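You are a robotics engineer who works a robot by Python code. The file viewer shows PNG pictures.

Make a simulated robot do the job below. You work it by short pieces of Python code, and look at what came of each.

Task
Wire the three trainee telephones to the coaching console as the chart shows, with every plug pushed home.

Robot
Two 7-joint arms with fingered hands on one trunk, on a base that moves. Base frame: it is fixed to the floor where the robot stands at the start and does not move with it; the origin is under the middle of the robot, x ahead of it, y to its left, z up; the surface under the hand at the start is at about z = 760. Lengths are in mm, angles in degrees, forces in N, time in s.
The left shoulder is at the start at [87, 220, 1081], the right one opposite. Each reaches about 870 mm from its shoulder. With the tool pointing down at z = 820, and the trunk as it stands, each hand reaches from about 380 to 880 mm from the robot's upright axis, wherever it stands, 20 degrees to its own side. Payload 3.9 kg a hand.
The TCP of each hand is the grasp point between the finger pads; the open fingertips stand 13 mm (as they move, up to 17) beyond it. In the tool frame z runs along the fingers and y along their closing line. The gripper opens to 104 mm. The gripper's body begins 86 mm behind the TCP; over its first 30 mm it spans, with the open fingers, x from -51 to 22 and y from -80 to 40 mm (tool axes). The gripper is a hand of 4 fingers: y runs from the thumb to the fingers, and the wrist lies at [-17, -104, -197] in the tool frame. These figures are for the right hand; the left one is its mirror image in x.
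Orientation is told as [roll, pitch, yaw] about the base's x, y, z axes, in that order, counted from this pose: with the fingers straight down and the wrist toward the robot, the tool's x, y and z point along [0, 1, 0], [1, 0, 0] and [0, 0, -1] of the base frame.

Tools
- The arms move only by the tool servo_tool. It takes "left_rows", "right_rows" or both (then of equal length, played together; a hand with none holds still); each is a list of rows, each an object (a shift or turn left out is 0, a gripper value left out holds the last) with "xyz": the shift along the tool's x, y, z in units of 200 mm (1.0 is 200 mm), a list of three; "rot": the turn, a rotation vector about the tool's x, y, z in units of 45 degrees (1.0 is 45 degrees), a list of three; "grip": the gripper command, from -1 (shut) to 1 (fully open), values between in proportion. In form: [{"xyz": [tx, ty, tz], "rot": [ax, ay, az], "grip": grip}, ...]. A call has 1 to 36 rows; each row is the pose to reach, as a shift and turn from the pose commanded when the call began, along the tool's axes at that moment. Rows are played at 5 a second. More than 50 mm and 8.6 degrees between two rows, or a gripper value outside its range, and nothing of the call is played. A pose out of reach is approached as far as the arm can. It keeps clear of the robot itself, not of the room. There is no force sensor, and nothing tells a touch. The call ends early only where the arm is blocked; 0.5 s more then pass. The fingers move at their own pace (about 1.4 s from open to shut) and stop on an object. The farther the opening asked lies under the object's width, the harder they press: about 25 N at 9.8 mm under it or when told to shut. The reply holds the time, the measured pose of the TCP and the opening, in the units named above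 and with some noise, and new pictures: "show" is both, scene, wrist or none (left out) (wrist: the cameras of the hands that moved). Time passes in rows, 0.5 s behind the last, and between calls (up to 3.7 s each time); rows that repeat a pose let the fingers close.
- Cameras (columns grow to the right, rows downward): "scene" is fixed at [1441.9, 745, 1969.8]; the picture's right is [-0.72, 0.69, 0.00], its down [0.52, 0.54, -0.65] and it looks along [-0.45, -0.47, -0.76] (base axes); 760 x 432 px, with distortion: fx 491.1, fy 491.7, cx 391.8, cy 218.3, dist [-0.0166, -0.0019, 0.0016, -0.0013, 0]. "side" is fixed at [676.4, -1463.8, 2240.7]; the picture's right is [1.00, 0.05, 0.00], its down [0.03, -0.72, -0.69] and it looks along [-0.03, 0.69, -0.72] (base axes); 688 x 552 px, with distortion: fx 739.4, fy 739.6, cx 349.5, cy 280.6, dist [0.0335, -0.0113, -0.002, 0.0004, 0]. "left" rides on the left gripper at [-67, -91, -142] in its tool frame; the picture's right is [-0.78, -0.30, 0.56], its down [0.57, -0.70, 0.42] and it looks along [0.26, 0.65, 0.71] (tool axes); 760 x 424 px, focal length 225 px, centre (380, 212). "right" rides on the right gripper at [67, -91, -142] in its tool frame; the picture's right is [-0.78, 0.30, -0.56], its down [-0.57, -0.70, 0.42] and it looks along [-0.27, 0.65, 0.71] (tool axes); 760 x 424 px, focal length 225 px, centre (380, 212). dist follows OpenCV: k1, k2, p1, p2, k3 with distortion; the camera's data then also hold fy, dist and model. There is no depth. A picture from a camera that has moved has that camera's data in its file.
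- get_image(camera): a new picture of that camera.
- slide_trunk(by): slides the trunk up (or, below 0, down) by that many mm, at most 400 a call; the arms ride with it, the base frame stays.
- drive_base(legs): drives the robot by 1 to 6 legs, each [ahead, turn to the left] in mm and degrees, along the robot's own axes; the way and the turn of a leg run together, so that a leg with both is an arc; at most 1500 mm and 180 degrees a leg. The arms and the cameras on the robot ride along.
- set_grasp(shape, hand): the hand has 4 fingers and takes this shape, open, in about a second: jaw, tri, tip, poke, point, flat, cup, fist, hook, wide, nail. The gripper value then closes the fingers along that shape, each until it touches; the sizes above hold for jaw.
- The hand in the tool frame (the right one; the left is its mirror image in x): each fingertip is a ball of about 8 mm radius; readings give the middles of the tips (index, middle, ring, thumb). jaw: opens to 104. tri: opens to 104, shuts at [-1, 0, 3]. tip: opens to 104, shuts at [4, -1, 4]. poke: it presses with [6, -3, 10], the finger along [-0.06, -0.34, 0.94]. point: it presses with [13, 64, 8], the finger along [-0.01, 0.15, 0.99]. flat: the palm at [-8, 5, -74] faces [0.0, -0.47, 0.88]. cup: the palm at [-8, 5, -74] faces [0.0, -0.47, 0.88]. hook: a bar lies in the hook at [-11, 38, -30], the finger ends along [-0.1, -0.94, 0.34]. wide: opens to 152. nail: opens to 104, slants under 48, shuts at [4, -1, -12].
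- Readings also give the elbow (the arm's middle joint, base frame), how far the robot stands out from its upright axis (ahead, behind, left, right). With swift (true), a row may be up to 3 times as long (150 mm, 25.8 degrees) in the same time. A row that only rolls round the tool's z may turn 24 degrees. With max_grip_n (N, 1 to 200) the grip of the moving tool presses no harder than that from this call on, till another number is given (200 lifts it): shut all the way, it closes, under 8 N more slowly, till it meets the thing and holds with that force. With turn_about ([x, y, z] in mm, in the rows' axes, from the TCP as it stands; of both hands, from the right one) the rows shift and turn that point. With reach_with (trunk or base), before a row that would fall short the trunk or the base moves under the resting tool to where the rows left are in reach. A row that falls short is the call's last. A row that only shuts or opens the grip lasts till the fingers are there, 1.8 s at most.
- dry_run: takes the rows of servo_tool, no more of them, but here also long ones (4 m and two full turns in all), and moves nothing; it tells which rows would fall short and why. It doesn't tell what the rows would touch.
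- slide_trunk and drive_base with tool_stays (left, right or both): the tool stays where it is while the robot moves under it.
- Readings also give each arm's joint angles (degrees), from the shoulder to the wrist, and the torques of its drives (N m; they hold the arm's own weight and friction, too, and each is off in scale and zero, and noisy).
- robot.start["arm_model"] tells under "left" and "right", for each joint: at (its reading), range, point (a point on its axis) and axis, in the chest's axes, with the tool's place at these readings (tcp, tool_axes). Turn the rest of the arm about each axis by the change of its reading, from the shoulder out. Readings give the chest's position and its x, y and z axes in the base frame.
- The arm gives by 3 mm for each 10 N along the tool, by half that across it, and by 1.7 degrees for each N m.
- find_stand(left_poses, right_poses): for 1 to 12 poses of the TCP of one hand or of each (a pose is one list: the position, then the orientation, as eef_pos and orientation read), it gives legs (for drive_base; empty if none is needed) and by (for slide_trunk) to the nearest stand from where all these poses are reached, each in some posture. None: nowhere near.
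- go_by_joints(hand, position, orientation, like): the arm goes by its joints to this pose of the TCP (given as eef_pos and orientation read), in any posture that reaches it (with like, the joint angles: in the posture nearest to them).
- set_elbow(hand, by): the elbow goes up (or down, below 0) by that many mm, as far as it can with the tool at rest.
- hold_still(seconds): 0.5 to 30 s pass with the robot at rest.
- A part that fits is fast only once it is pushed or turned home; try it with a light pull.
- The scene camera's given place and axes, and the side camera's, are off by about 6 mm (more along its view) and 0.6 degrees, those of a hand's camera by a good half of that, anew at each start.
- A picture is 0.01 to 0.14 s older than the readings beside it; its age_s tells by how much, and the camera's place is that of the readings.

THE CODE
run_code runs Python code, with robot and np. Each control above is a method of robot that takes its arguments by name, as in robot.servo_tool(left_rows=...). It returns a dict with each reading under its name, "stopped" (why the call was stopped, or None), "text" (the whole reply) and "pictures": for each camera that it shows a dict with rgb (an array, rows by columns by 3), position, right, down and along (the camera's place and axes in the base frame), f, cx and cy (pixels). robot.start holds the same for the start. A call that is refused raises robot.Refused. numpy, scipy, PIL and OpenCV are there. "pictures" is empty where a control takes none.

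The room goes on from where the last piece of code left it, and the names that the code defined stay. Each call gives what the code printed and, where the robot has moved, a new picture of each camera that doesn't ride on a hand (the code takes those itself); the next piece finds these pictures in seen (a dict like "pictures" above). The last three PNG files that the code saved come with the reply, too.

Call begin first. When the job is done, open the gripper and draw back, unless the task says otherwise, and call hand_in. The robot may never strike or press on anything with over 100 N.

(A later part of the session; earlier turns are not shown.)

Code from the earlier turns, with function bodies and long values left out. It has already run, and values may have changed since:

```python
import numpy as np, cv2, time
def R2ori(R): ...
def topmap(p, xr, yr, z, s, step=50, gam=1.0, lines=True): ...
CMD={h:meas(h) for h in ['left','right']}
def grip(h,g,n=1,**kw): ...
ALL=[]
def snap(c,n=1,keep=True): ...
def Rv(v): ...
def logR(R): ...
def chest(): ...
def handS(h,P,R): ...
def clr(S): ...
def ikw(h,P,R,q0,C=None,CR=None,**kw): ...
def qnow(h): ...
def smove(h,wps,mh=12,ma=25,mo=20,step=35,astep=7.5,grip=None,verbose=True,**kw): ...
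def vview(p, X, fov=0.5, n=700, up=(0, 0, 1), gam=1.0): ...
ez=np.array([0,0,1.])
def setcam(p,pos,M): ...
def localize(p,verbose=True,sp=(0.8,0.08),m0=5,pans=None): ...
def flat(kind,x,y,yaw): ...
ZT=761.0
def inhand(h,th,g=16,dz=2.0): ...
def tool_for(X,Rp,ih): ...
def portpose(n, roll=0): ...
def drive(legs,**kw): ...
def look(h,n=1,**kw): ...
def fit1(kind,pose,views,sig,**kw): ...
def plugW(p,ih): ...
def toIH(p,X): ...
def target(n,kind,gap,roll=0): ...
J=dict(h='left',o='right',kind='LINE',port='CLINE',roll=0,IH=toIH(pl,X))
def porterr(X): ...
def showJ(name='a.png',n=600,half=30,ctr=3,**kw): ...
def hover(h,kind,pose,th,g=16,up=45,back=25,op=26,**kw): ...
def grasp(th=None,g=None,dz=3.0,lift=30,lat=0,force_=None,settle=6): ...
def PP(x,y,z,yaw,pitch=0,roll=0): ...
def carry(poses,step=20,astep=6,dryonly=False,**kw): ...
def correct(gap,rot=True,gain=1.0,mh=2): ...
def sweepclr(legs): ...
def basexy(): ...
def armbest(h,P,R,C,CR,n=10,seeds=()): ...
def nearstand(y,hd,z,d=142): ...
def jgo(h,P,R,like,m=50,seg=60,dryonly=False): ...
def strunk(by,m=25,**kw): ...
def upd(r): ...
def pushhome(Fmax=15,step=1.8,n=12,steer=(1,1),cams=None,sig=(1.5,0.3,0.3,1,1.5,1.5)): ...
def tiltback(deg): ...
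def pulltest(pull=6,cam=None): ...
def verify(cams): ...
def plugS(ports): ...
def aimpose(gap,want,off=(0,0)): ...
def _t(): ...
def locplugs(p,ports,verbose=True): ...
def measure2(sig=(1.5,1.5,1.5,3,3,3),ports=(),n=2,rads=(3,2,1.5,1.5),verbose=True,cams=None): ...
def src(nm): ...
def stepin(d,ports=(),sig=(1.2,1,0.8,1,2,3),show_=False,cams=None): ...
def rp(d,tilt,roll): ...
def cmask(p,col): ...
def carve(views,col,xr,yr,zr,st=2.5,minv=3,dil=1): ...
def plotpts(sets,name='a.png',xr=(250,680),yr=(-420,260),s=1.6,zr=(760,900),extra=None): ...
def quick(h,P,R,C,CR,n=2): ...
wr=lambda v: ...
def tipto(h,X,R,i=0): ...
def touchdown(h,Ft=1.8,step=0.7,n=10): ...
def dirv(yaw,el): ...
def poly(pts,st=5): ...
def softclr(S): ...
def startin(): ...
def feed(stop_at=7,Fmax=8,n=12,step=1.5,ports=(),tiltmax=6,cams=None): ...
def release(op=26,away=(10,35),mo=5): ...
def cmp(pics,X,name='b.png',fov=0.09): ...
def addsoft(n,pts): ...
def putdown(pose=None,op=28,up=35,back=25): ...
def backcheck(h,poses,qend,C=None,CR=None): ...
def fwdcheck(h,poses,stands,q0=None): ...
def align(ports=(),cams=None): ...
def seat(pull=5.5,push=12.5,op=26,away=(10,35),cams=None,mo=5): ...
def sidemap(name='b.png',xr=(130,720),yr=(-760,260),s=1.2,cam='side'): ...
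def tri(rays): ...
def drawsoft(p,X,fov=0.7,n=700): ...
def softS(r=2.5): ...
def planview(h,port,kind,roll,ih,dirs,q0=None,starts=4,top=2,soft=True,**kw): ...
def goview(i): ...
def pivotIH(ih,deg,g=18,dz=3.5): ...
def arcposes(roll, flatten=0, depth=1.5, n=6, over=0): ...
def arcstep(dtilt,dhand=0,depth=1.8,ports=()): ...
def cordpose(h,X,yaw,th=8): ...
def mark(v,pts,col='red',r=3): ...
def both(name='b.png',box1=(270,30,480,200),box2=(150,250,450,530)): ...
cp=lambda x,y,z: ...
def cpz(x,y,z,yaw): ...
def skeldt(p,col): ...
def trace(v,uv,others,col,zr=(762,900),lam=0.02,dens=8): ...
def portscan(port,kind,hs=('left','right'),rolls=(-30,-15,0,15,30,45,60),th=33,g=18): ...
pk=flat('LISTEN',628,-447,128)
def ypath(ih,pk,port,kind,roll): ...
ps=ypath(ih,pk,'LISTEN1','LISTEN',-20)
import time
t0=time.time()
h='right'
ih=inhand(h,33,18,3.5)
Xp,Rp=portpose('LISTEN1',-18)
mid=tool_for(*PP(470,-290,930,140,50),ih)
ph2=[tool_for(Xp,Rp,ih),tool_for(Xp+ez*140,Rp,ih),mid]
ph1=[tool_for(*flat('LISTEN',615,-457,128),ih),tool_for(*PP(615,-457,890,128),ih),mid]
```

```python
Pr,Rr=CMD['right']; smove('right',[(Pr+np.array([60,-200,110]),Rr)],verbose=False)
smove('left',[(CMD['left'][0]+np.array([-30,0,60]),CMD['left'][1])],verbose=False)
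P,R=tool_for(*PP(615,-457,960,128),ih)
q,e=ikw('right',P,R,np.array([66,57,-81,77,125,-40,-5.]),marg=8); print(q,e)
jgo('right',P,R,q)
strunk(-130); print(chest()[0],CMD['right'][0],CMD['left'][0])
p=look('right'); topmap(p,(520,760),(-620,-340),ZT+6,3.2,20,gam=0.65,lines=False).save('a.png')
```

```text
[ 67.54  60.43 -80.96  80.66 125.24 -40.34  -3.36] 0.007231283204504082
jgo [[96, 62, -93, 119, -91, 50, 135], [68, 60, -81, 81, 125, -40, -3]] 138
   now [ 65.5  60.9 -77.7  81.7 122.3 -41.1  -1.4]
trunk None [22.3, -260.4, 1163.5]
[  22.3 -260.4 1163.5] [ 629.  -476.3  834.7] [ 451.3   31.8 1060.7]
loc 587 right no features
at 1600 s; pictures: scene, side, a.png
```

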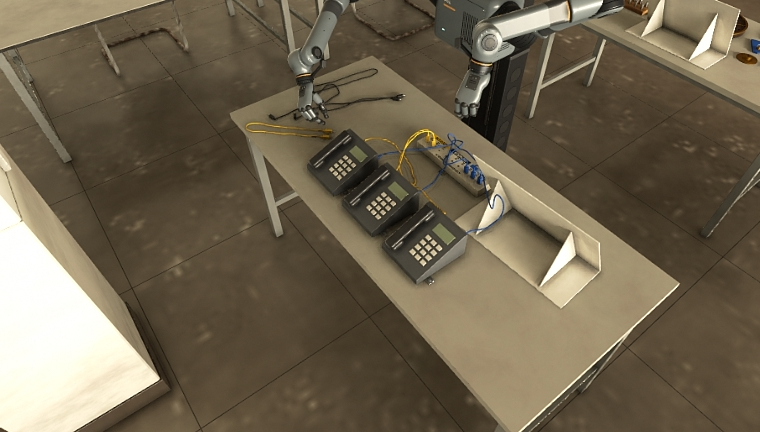

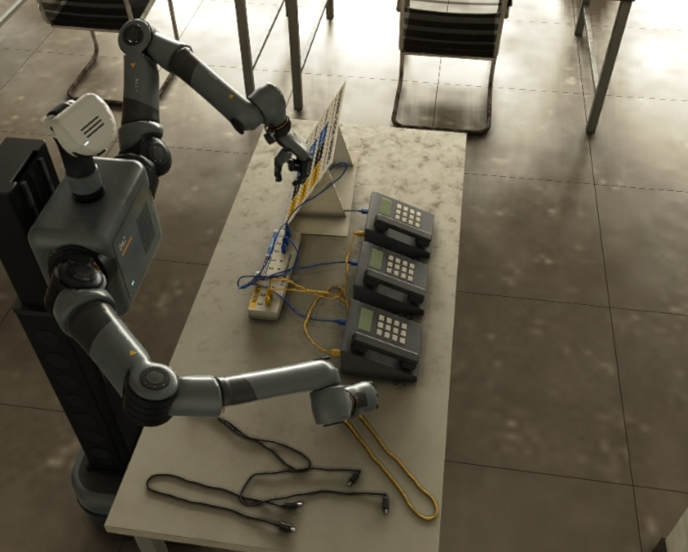

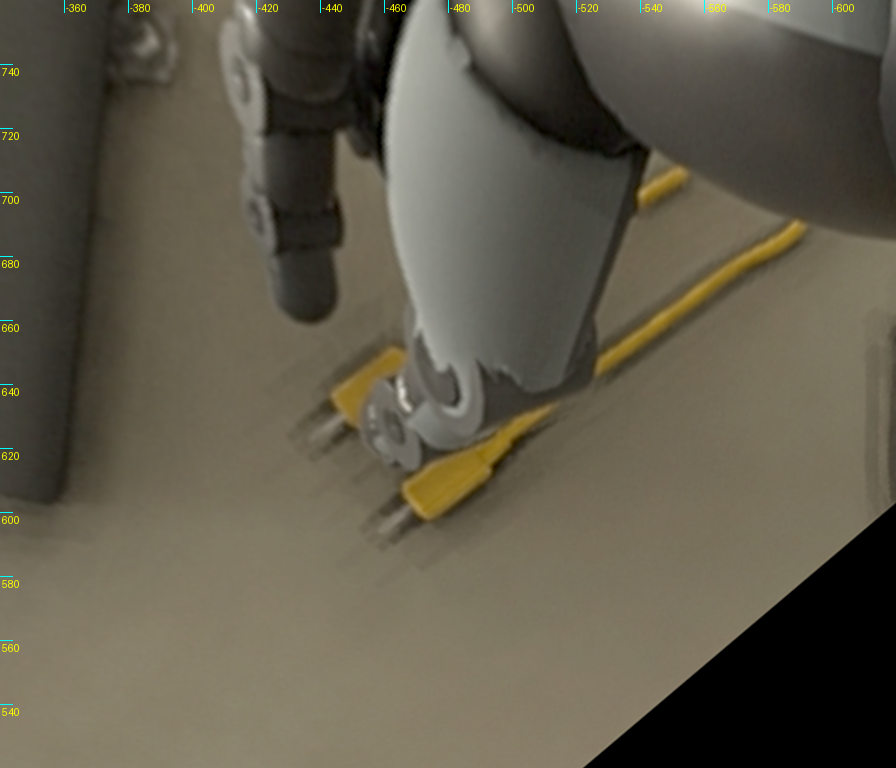

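```python
for xy in ((630,-449),(603,-470)):
    P,R=tool_for(*flat('LISTEN',*xy,127),inhand('left',26,18,3.5)); print(xy,clr(handS('left',P,R)[1:8]),clr(handS('left',P,R)[11:]),[(y,quick('left',P,R,*nearstand(y,-6,z))) for y in (-375,-450) for z in (1150,1250)])
hover('right','LISTEN',flat('LISTEN',603,-470,127),33,18,op=22)
```

```text
(630, -449) (6.1, 0, 'table') (13.6, 10, 'table') [(-375, -99), (-375, -99), (-450, -99), (-450, -99)]
(603, -470) (6.1, 0, 'table') (13.6, 10, 'table') [(-375, -99), (-375, -99), (-450, -99), (-450, -99)]
loc 588 right no features
fit LISTEN [(588, 60, 82)] dx [1.05 0.16 0.11 0.97 0.07 0.85] sd [0.17 0.15 0.3  0.93 0.98 0.75] {}
plug [ 602.1  -469.36  767.14] [  0.97   0.06 127.86] q [ 62.1  59.3 -75.   74.9 124.2 -44.3  -8. ]
at 1602 s; pictures: scene, side, a.png
```

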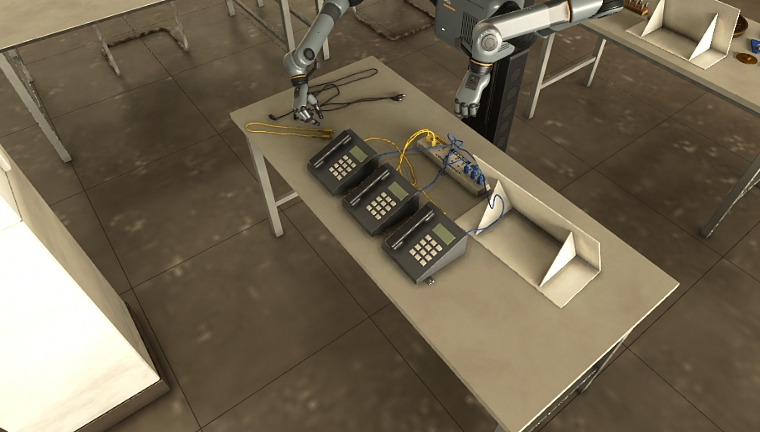

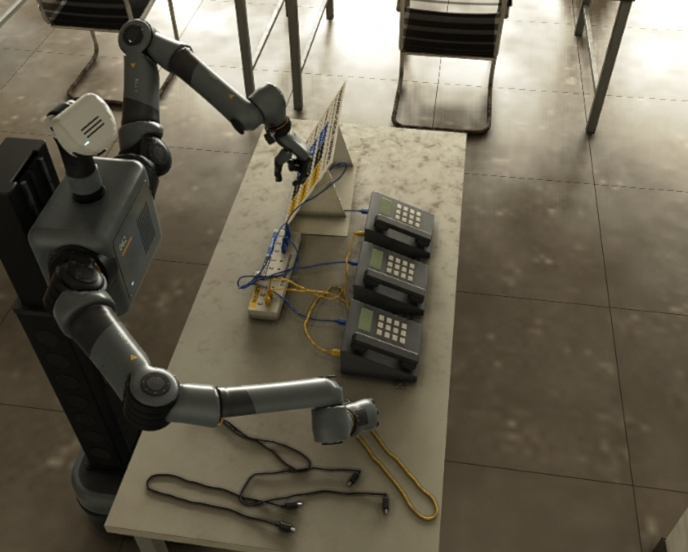

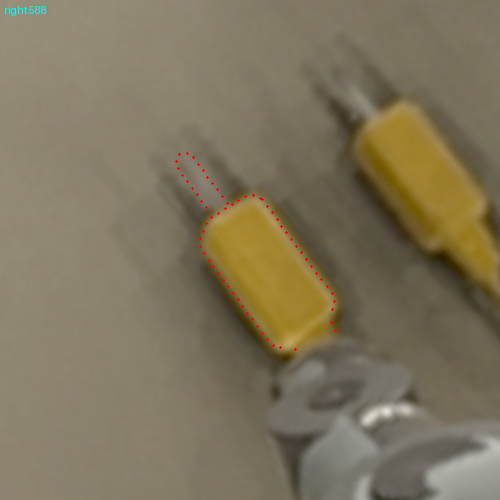

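```python
grasp(33,18,3.5,30,force_=15)
```

```text
down: off [-0.52  1.2  -0.72] perr [-0.5   1.53  0.57] F [ 0.3  0.5 -2.4]
closed 5.8 [  7.1   7.9   3.8  -0.8 -12.3   3.1]
fit LISTEN [(590, 56, 69)] dx [ 1.18  0.84  0.04 -0.35 -0.05  3.43] sd [0.19 0.44 0.9  2.32 2.15 1.14] {}
held 6.6 [  8.4   8.8   3.7   0.5 -14.3   2.9] tips in plug [array([-17.5, -10.9,   4.5]), array([-17.1,  13.5,   4. ])] [ -0.1   -0.14 131.85]
at 1614 s; pictures: scene, side, a.png
```

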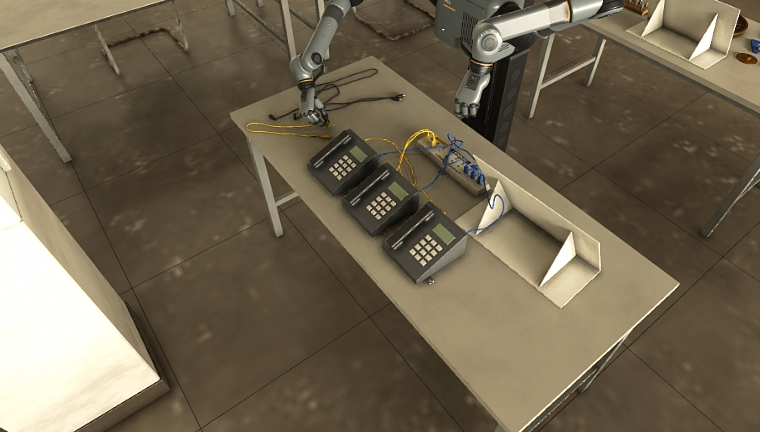

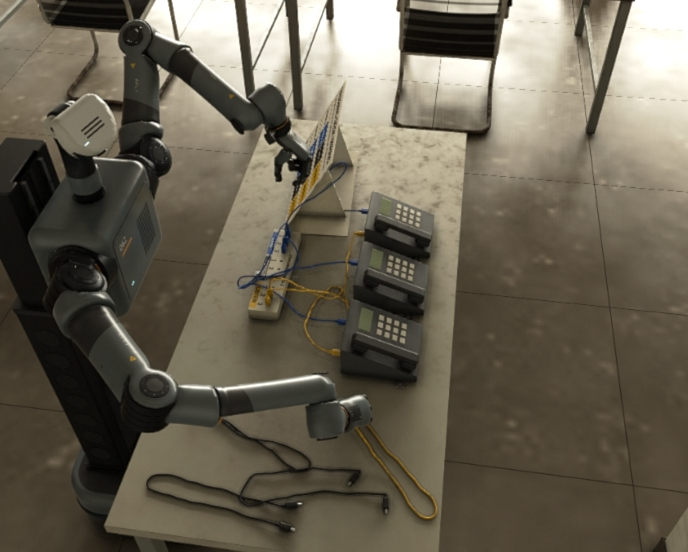

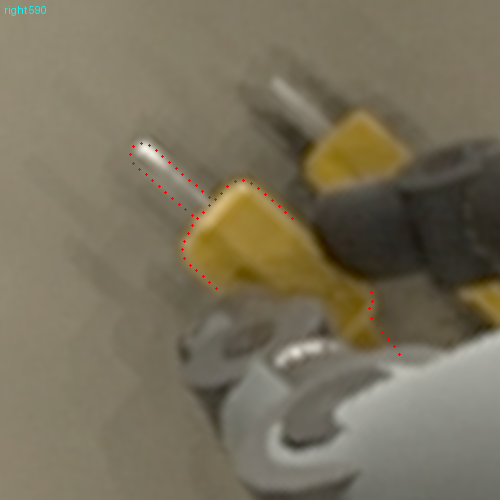

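```python
J.update(port='LISTEN1',roll=-18)
carry([PP(590,-450,860,130),PP(540,-370,900,130,5)],verbose=False)
w,e=sweepclr([[-150,0]]); print(w,e)
drive([[-150,0]],tool_stays='right'); print(CMD['right'][0],qnow('right'))
Xp,Rp=portpose('LISTEN1',-18)
path=[PP(450,-220,920,130,15),PP(400,-100,930,135,30),PP(395,-85,930,145,60),(Xp+ez*130,Rp)]
carry(path,dryonly=True)
for ps_ in path: print([(n,d) for n,d,_,_ in softclr(handS('right',*tool_for(*ps_,J['IH'])))])
```

```text
(77.6, 2, 'phC') (-129, -247, -5)
drive None [-124.7, -244.4, -5.0] [-127.1, -247.4, 1163.1]
[ 554.9 -387.4  906.3] [ 78.   48.  -80.1  71.4 113.8 -44.3  11.6]
{'hand': (63.9, 2, 'hsC'), 'arm': (232.5, 9, 'bLISTEN3'), 'marg': 28, 'ikerr': np.float64(0.0), 'other': 74, 'self': 142, 'q': array([ 113.,    8., -119.,  104.,   18.,  -75.,   87.])} True
[('B1', 144), ('B2', 206), ('Y3', 90), ('Y1', 81)]
[('B1', 105), ('B2', 135), ('Y3', 72), ('Y1', 88)]
[('B1', 100), ('B2', 135), ('Y3', 85), ('Y1', 104)]
[('B1', 96), ('B2', 130), ('Y3', 73), ('Y1', 92)]
at 1621 s; pictures: scene, side
```

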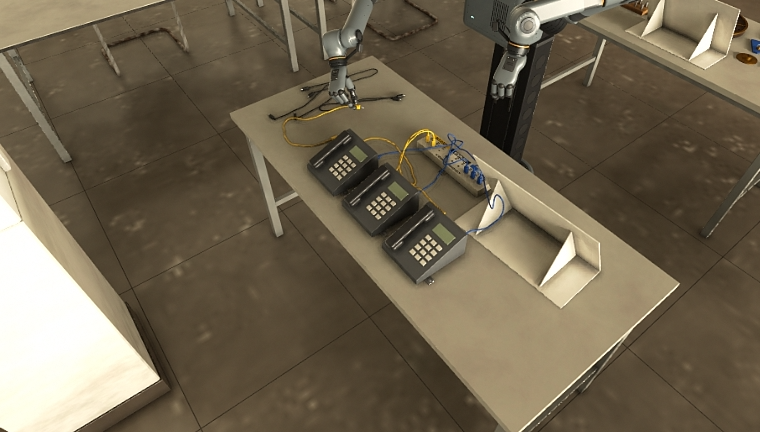

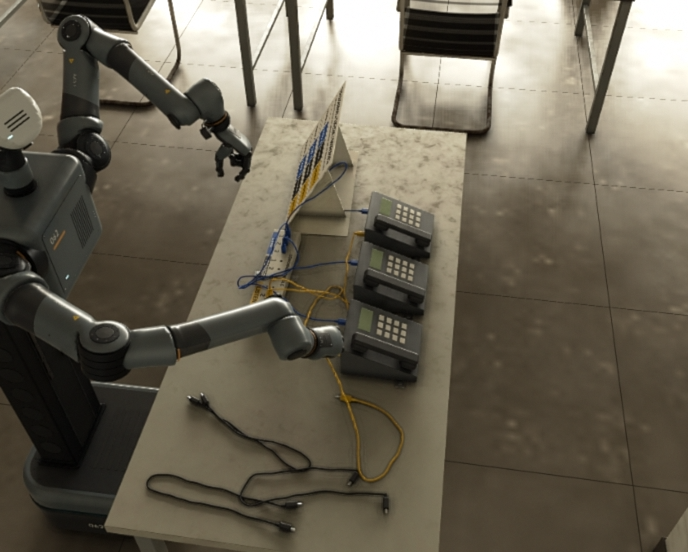

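```python
carry(path,verbose=False); p=look('right'); J['vs']=[p]; J['X']=plugW(p,J['IH']); showJ(); print(qnow('right'))
VW=planview('right','LISTEN1','LISTEN',-18,J['IH'],[(60,40),(90,50),(20,50),(120,45)],starts=4,top=2)
```

```text
loc 591 right {'con': 24, 'A': 17, 'B': 19, 'C': 15} out 7 med 0.10 d [-0.36 -0.29 -0.17  0.01 -0.   -0.02]
[ 111.8    8.4 -118.5  104.1   16.9  -76.3   86. ]
holder q [ 100.   -3. -129.   89.   11.  -76.   93.] err 0.0 arm (132.1, 9, 'table') self 142
  0 (60, 40) cost 4.70 pen 0.0 L 169 yaw 84 el 37 sep 88 [262. -30. 849.] [23, 72, -39, 97, 126, -99, 100] (1, (32.6, 'bLINE3'), 45, 218, 'soft', 19)
  1 (60, 40) cost 5.11 pen 0.0 L 205 yaw 41 el 61 sep 101 [492.  50. 814.] [43, 48, -38, 74, 58, -91, 14] (1, (16.4, 'bLINE3'), 39, 221, 'soft', 11)
  2 (90, 50) cost 5.00 pen 0.0 L 151 yaw 126 el 37 sep 55 [512. -37. 896.] [25, 81, -50, 100, -106, -14, 136] (3, (60.3, 'chart'), 8, 209, 'soft', 51)
  3 (90, 50) cost 5.10 pen 0.0 L 175 yaw 57 el 81 sep 84 [282. -11. 878.] [97, 72, -116, 111, 118, -88, 100] None
  4 (20, 50) cost 4.87 pen 0.0 L 192 yaw 29 el 61 sep 105 [490.  45. 812.] [43, 37, -30, 68, 43, -100, 8] (1, (14.1, 'bLINE3'), 33, 222, 'soft', 6)
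  5 (20, 50) cost 4.99 pen 0.0 L 220 yaw 10 el 63 sep 106 [545.  24. 851.] [66, 41, -67, 57, 66, -88, -8] (1, (28.3, 'phB'), 33, 224, 'soft', 29)
  6 (120, 45) cost 5.19 pen 0.0 L 216 yaw 87 el 32 sep 87 [262.  20. 851.] [44, 81, -71, 88, 141, -93, 66] (1, (34.3, 'table'), 68, 219, 'soft', 33)
  7 (120, 45) cost 5.27 pen 0.0 L 278 yaw 112 el 35 sep 66 [264.  20. 814.] [-42, 122, 5, 132, 116, -30, 138] (1, (26.9, 'table'), 73, 211, 'soft', 83)
at 1627 s; pictures: scene, side, a.png
```

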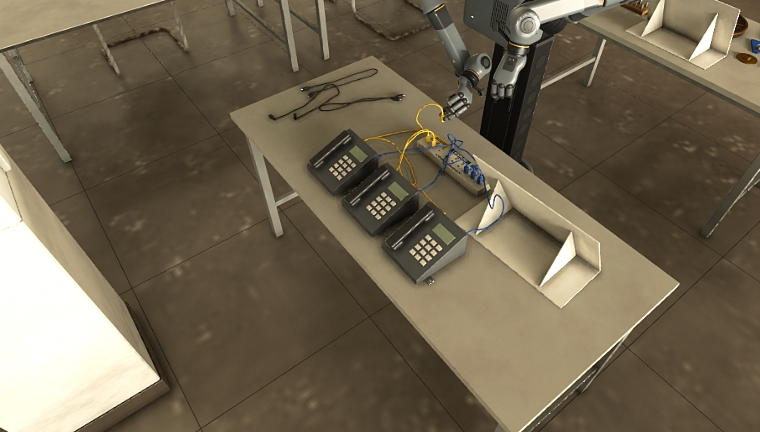

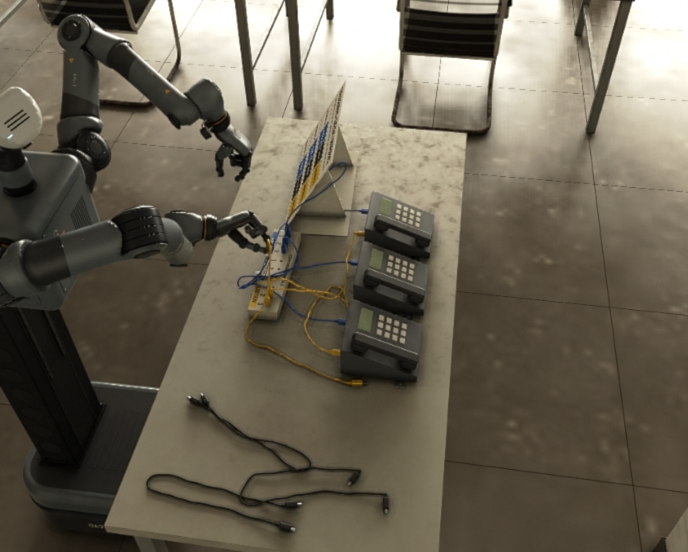

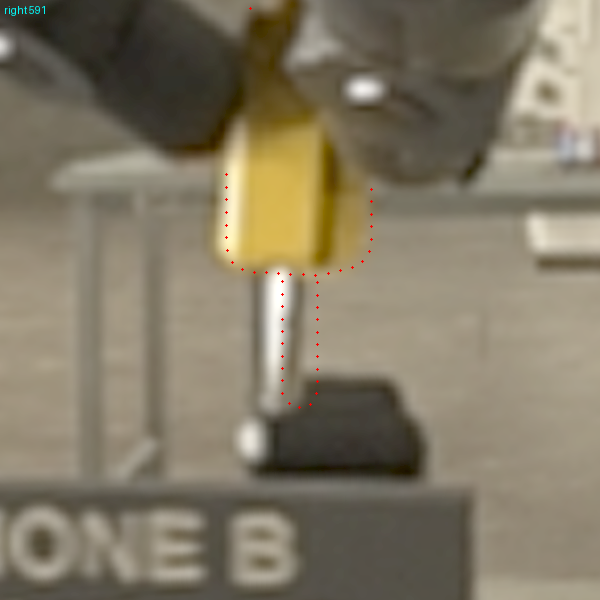

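```python
goview(0)
carry([target('LISTEN1','LISTEN',70,-18),target('LISTEN1','LISTEN',28,-18)],step=12,mh=5,mo=8,verbose=False)
measure2(sig=(2,2,2,6,8,8),rads=(6,5,4,3,2,1.5,1.5)); showJ(half=45,ctr=10)
```

```text
loc 592 right {'con': 8, 'A': 11, 'B': 7, 'C': 14} out 3 med 0.15 d [ 0.29 -0.67  0.16 -0.02 -0.01 -0.01]
loc 593 left {'con': 5} out 0 med 0.05 d [ 0.25 -0.47  0.16  0.02 -0.01  0.01]
fit LISTEN [(592, 42, 66), (593, 98, 131)] dx [-0.51 -0.56  0.11  2.62 -4.59 -2.48] sd [0.06 0.09 0.04 1.37 0.14 0.33] {}
   TIP (in, y, z) [-29.09  -1.99   3.63] ANG [ 2.36 -4.6  -2.4 ] thumb [0.0, -12.8, 2.8]
at 1633 s; pictures: scene, side, a.png
```

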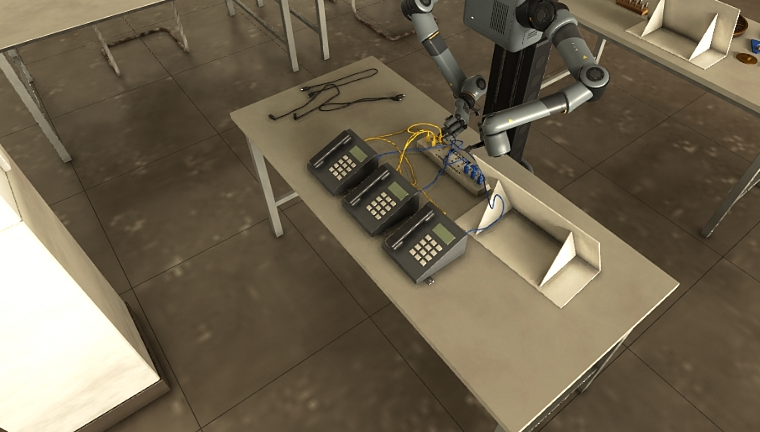

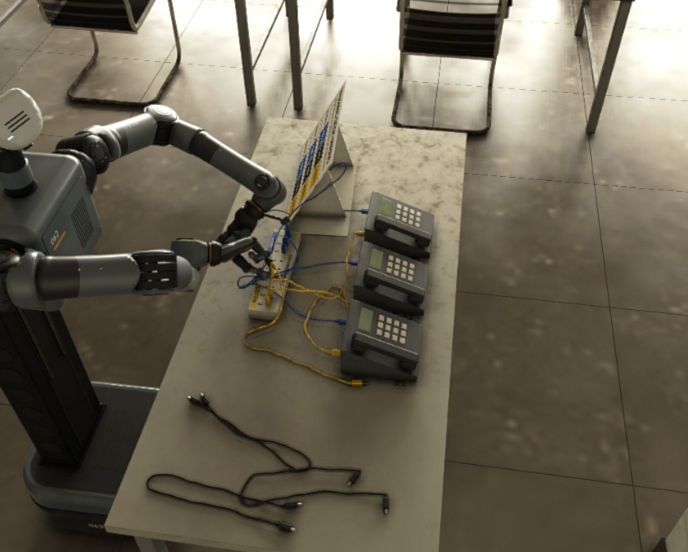

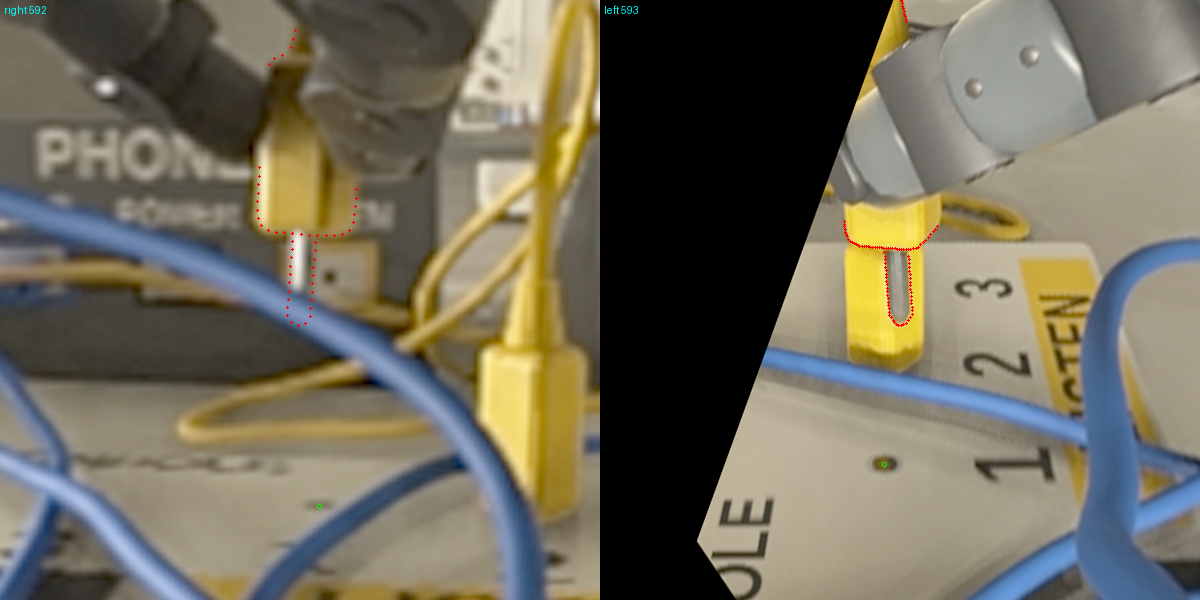

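```python
correct(14); measure2(verbose=False); align(); startin(); showJ()
```

```text
to home: clr (4.8, 8, 'pLISTEN2') (103.9, 9, 'table') other 30 marg 21
   TIP (in, y, z) [-13.83   0.51  -1.28] ANG [-1.67  1.2   1.68] thumb [0.0, -12.8, 2.8]
   to home: clr (5.0, 8, 'pLISTEN2') (103.2, 9, 'table') other 30 marg 23
   TIP (in, y, z) [-4.4   0.83  1.06] ANG [-7.27 -1.34  2.16] thumb [-1.5, -13.8, 3.1]
   to home: clr (4.5, 8, 'pLISTEN2') (95.6, 9, 'table') other 32 marg 24
   TIP (in, y, z) [-1.7   0.03  0.4 ] ANG [-9.42 -0.64  0.49] thumb [-1.5, -13.8, 3.1]
at 1638 s; pictures: scene, side, a.png
```

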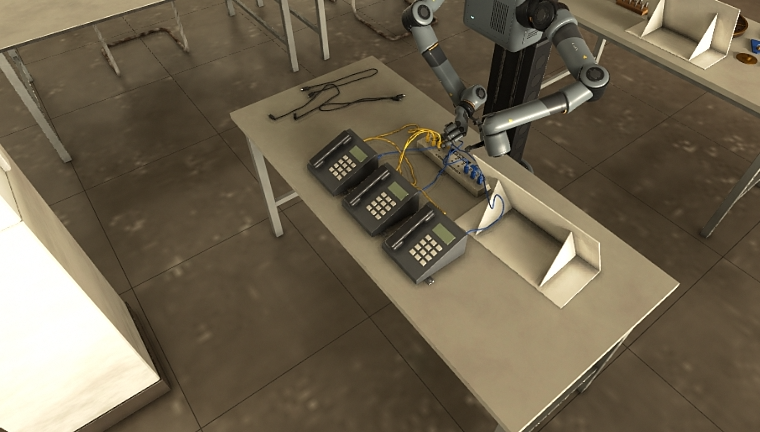

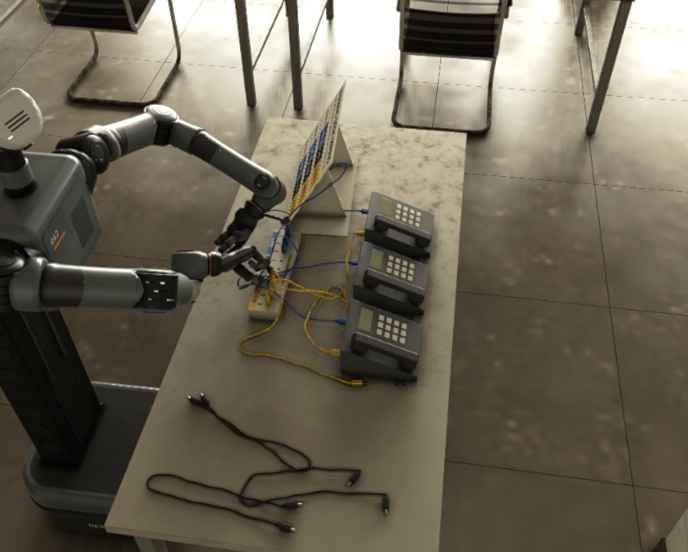

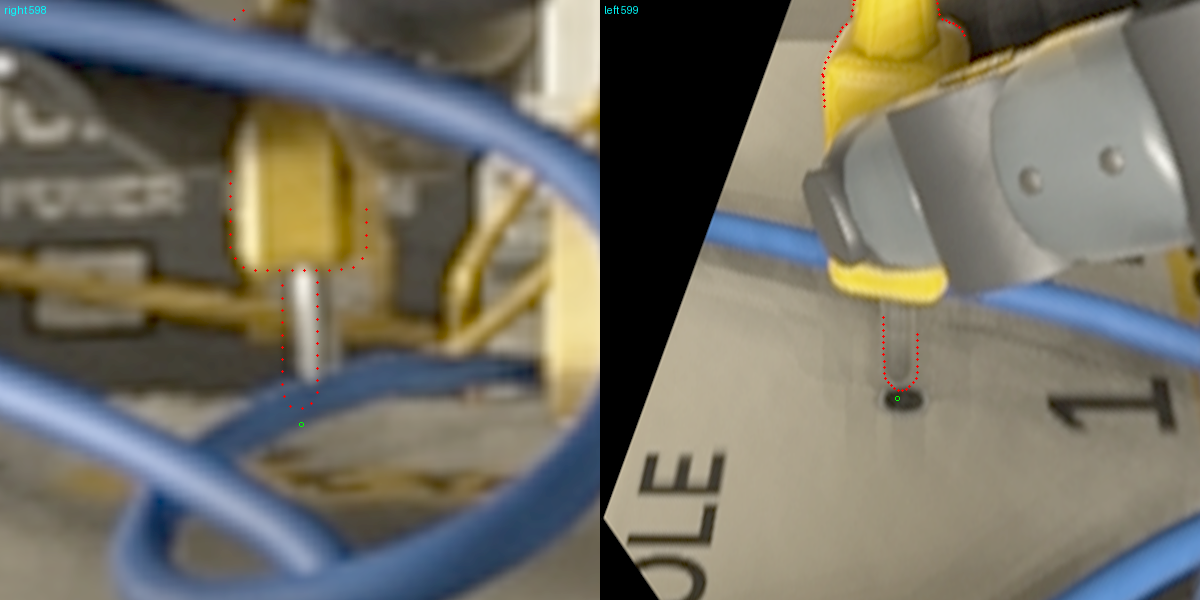

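```python
src('fit1')
vs=[localize(snap(c,3),True) for c in ('right','left')]
v=vview(vs[0],J['X'][0],0.2,600); rt=v['right']; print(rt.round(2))
X=fit1('LISTEN',(J['X'][0]+rt*1.7,portpose('LISTEN1',-18)[1]),vs,(1,1,1,4,2,2),rads=(2,1.5,1.25)); print(porterr(X)); J['X']=X; J['vs']=vs; showJ()
```

```text
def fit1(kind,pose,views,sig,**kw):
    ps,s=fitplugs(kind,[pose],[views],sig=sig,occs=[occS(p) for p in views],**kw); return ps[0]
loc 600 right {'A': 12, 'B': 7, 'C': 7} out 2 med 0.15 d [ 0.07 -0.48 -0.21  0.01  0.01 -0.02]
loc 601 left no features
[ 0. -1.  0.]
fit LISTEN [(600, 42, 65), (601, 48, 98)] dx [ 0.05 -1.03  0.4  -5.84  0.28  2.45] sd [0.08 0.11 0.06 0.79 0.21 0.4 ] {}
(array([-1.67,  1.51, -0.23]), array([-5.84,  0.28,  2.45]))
at 1638 s; pictures: a.png
```

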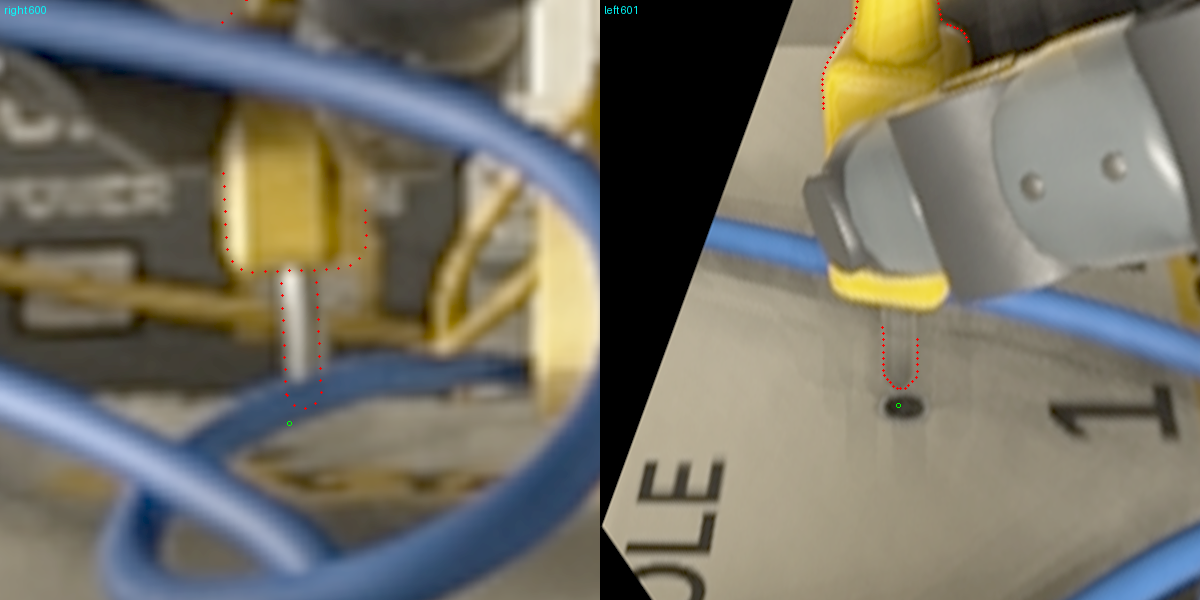

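```python
src('localize'); src('snap'); src('look')
```

```text
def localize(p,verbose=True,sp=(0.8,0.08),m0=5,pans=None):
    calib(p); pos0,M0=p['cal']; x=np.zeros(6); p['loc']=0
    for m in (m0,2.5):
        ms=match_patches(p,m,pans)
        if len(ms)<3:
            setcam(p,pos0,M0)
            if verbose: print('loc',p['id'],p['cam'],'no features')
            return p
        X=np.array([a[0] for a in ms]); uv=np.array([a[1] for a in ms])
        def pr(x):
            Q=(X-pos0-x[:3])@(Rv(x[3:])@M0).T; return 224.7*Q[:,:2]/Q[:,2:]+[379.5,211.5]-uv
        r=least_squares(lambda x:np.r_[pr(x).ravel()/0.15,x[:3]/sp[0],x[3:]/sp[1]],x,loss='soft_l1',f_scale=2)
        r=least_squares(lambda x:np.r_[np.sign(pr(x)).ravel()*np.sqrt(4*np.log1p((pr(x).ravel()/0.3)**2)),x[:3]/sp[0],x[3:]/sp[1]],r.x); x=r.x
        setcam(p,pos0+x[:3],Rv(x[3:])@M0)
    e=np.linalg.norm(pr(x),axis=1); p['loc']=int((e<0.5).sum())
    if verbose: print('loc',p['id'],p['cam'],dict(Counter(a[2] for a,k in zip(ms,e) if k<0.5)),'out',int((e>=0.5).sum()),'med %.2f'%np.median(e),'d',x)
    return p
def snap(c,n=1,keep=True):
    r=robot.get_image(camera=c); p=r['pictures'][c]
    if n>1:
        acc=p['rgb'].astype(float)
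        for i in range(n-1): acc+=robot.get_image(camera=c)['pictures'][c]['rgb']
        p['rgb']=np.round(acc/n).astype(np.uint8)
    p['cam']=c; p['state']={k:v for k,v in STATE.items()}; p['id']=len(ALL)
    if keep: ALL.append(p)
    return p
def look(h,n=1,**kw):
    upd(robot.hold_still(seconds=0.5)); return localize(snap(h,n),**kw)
at 1638 s; pictures: none, as the robot has not moved
```

```python
_loc0=localize
def localize(p,verbose=True,**kw):
    _loc0(p,verbose,**kw)
    if p['loc']<4:
        pos0,M0=p['cal']
        for q in ALL[::-1][:120]:
            if q is not p and q['cam']==p['cam'] and q.get('loc',0)>=4 and 'cal' in q:
                if np.linalg.norm(q['cal'][0]-pos0)<1.5 and np.degrees(np.linalg.norm(logR(q['cal'][1]@M0.T)))<0.35:
                    Mq=np.array([q['right'],q['down'],q['along']]).T
                    setcam(p,pos0+(q['position']-q['cal'][0]),Mq@q['cal'][1].T@M0)
                    if verbose: print('   reuse',q['id'])
                break
    return p
src('setcam')
J['IH']=toIH(J['vs'][0],J['X'])
measure2(sig=(0.7,0.7,0.7,2,1.5,1.5),rads=(1.5,1.25),n=3); correct(1.5,gain=0.6); measure2(sig=(0.7,0.7,0.7,2,1.5,1.5),rads=(1.5,1.25),n=3); showJ()
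```

```text
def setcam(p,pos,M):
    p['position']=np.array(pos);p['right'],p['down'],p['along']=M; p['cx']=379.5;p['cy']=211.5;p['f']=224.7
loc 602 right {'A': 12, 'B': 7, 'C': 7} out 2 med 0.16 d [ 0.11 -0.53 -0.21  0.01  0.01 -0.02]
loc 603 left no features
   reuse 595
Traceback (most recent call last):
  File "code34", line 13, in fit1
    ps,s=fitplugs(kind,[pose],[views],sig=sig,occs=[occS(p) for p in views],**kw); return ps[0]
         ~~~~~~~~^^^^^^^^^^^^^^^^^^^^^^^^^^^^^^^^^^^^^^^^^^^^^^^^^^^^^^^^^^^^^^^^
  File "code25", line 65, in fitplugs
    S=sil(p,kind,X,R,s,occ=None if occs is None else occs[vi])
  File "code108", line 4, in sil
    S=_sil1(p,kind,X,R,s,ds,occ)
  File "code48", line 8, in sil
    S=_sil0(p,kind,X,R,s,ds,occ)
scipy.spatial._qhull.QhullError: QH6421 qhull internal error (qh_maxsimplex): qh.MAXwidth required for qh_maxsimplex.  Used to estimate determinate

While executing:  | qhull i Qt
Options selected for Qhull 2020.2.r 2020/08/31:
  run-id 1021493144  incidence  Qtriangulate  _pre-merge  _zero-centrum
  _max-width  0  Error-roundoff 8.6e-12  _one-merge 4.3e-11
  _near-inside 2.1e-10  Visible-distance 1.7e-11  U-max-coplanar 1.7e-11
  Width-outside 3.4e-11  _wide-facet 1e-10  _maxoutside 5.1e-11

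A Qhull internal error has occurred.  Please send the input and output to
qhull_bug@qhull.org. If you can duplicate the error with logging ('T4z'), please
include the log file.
at 1638 s; pictures: scene, side
```

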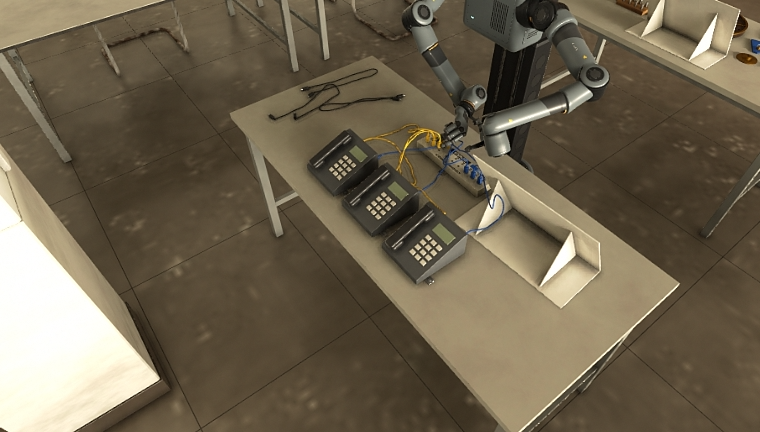

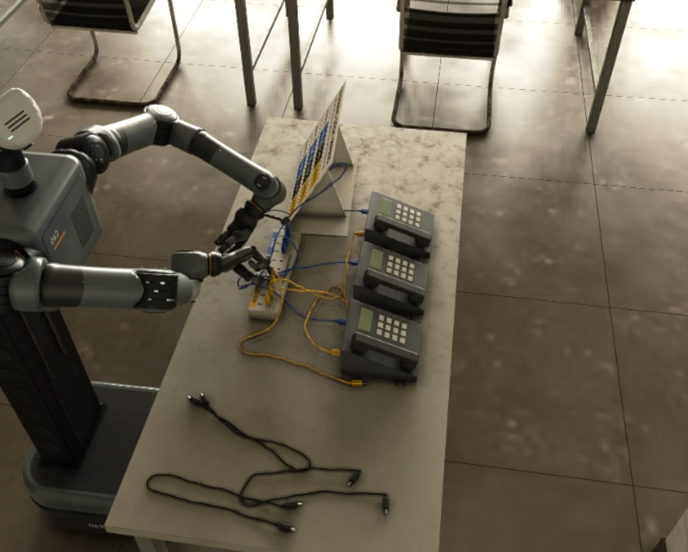

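```python
def localize(p,verbose=True,**kw):
    _loc0(p,verbose,**kw)
    if p['loc']<4:
        pos0,M0=p['cal']
        for q in ALL[::-1][:120]:
            if q is not p and q['cam']==p['cam'] and q.get('loc',0)>=4 and 'cal' in q:
                if np.linalg.norm(q['cal'][0]-pos0)<1.5 and np.degrees(np.linalg.norm(logR(q['cal'][1]@M0.T)))<0.35:
                    Mq=np.array([q['right'],q['down'],q['along']])
                    setcam(p,pos0+(q['position']-q['cal'][0]),Mq@q['cal'][1].T@M0)
                    if verbose: print('   reuse',q['id'])
                break
    return p
measure2(sig=(0.7,0.7,0.7,2,1.5,1.5),rads=(1.5,1.25),n=3); correct(1.5,gain=0.6); measure2(sig=(0.7,0.7,0.7,2,1.5,1.5),rads=(1.5,1.25),n=3); showJ()
```

```text
loc 604 right {'A': 12, 'B': 7, 'C': 7} out 2 med 0.16 d [ 0.11 -0.54 -0.2   0.01  0.01 -0.02]
loc 605 left no features
   reuse 595
fit LISTEN [(604, 44, 65), (605, 54, 99)] dx [-0.04 -0.28 -0.41 -0.74  0.63  0.23] sd [0.08 0.1  0.05 0.67 0.18 0.38] {}
   TIP (in, y, z) [-1.72  1.3  -0.96] ANG [-6.59  0.91  2.65] thumb [-1.5, -13.8, 3.1]
   to home: clr (5.3, 8, 'pLISTEN2') (94.7, 9, 'table') other 32 marg 24
loc 606 right {'A': 14, 'B': 7, 'C': 8} out 2 med 0.19 d [ 0.13 -0.27  0.27  0.04 -0.03 -0.01]
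loc 607 left no features
   reuse 595
fit LISTEN [(606, 35, 64), (607, 58, 113)] dx [ 0.04 -0.03  0.   -0.78 -0.32 -0.13] sd [0.08 0.12 0.04 0.57 0.17 0.37] {}
   TIP (in, y, z) [-1.28  0.18 -0.03] ANG [-7.36  0.01  1.24] thumb [-1.5, -13.8, 3.1]
at 1640 s; pictures: scene, side, a.png
```

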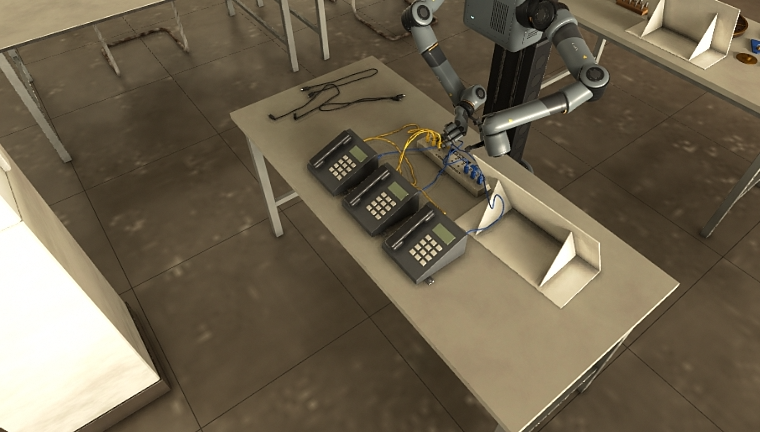

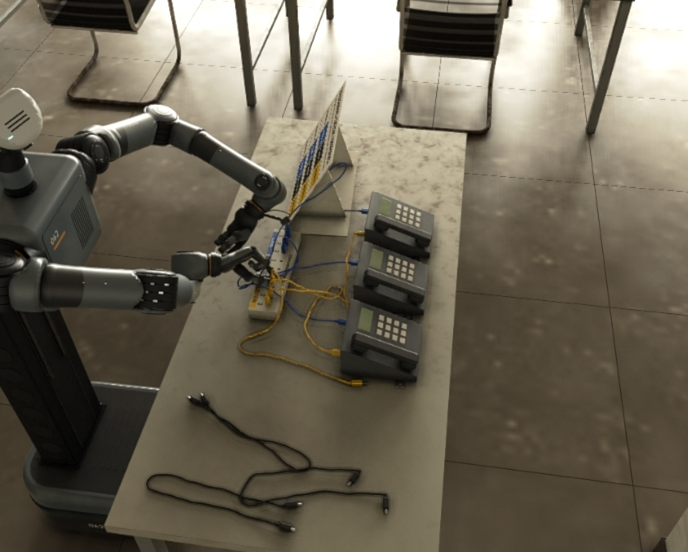

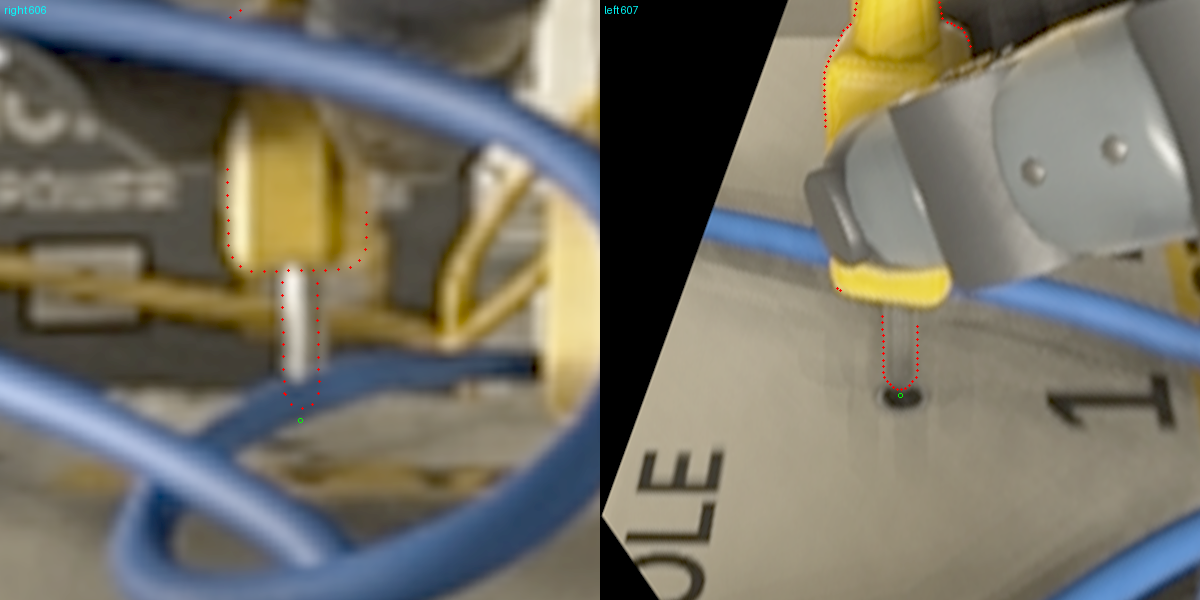

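```python
startin(); print(feed(6.5,8)); showJ()
```

```text
TIP (in, y, z) [-0.19  0.21  0.03] ANG [-7.11 -0.26  1.73] thumb [-1.5, -13.8, 3.1]
      adv 1.5 F [-0.2  0.   0.3] gap 7.9
   TIP (in, y, z) [1.   0.04 0.12] ANG [-7.17 -0.58  1.55] thumb [-1.5, -13.8, 3.1]
      adv 3.0 F [-0.1 -0.1  0.1] gap 7.9
   TIP (in, y, z) [1.71 0.13 0.53] ANG [-7.41 -0.03  2.09] thumb [-1.5, -13.8, 3.1]
      adv 4.5 F [0.6 0.4 0.1] gap 7.9
   TIP (in, y, z) [ 3.23 -0.4   0.66] ANG [-6.81 -0.89  0.53] thumb [-2.0, -11.7, 2.3]
      adv 6.0 F [ 2.5  1.1 -0.5] gap 5.5
   TIP (in, y, z) [ 3.82 -0.04  0.78] ANG [-6.47  0.06  1.18] thumb [-3.6, -11.2, 1.8]
      adv 7.5 F [ 3.4  2.5 -0.5] gap 5.5
   TIP (in, y, z) [4.29 0.22 0.53] ANG [-6.05  1.02  1.91] thumb [-3.6, -11.2, 1.8]
      adv 9.0 F [ 4.3  2.6 -0.4] gap 5.5
   TIP (in, y, z) [ 6.79 -1.05 -1.08] ANG [-6.32  1.96  0.59] thumb [-1.7, -11.1, 2.2]
      adv 10.5 F [2.8 3.1 0.3] gap 5.4
True
at 1649 s; pictures: scene, side, a.png
```

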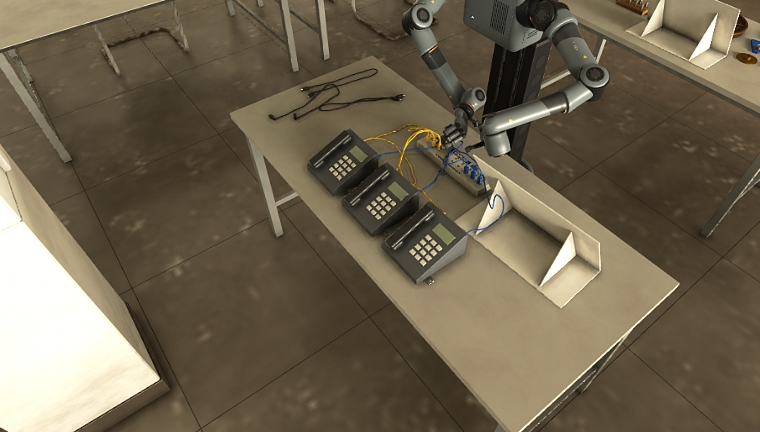

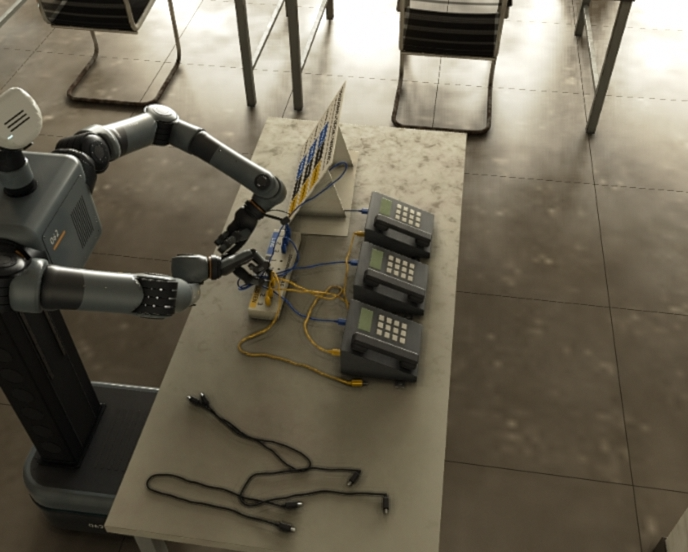

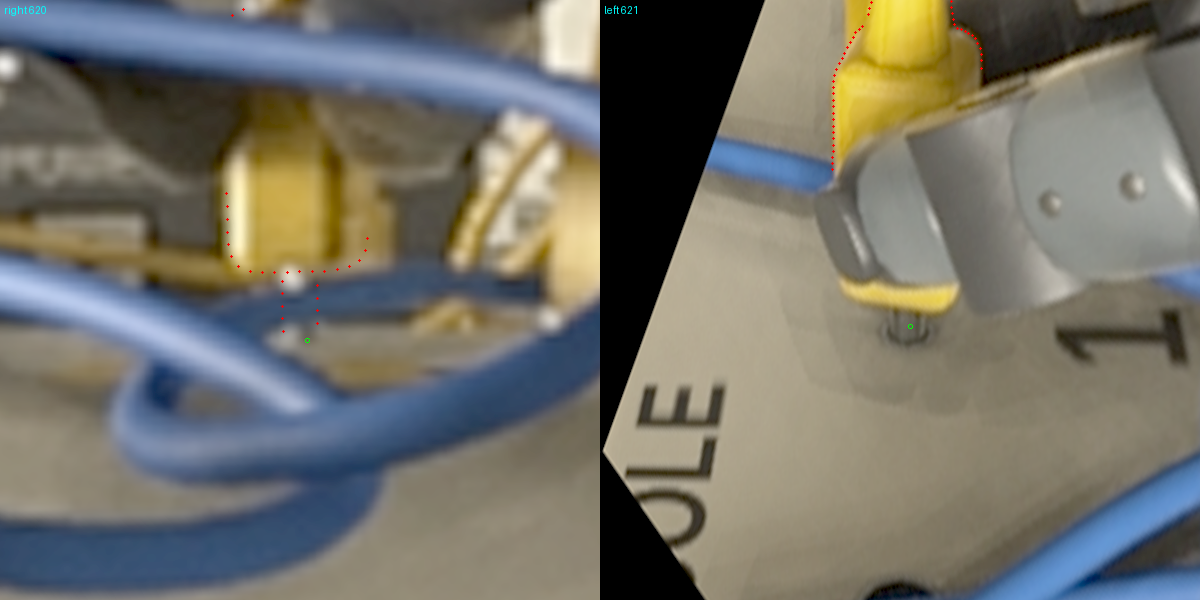

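```python
h='right'
grip(h,-1,2,max_grip_n=19); print(feed(13.2,14.5,n=11)); showJ()
```

```text
TIP (in, y, z) [ 7.67 -0.31 -0.12] ANG [-6.36  0.43  1.36] thumb [-3.4, -11.6, 1.6]
      adv 12.0 F [ 4.7  3.6 -0.2] gap 4.2
   TIP (in, y, z) [ 7.45 -0.31 -0.01] ANG [-5.8  -0.07  1.25] thumb [-2.0, -9.9, 1.5]
      adv 13.5 F [ 6.1  4.1 -0.5] gap 3.9
   TIP (in, y, z) [ 7.68 -0.22 -0.15] ANG [-5.16  0.55  1.64] thumb [-2.0, -9.9, 1.5]
      adv 15.0 F [ 7.1  4.3 -0.8] gap 3.9
   TIP (in, y, z) [ 8.18  0.02 -0.18] ANG [-5.22  0.85  2.24] thumb [-4.3, -9.9, 1.9]
      adv 16.5 F [ 8.3  4.  -0.7] gap 3.9
   TIP (in, y, z) [ 8.53 -0.54  0.03] ANG [-5.59  1.67  0.96] thumb [-4.3, -9.9, 1.9]
      adv 18.0 F [ 9.4  4.6 -0.6] gap 3.7
   TIP (in, y, z) [ 8.72 -0.18 -0.17] ANG [-5.46  1.27  1.64] thumb [-4.3, -9.9, 1.9]
      adv 19.5 F [10.3  4.1 -1. ] gap 3.7
   TIP (in, y, z) [ 9.26 -0.32 -0.05] ANG [-5.26  1.26  0.51] thumb [-3.8, -8.9, 2.2]
      adv 21.0 F [11.2  4.9 -1.3] gap 3.9
   TIP (in, y, z) [12.41  0.01 -0.09] ANG [-5.32  0.54  2.09] thumb [-5.4, -8.7, 2.3]
      adv 22.5 F [ 8.7  4.9 -0.9] gap 3.5
   TIP (in, y, z) [13.05  0.4  -0.02] ANG [-5.16  0.58  2.63] thumb [-5.4, -8.7, 2.3]
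      adv 24.0 F [ 9.7  5.8 -1. ] gap 3.5
   TIP (in, y, z) [13.23  0.76 -0.36] ANG [-5.08  1.05  2.76] thumb [-5.4, -8.7, 2.3]
      adv 25.5 F [12.3  3.9 -1.3] gap 3.5
True
at 1660 s; pictures: scene, side, a.png
```

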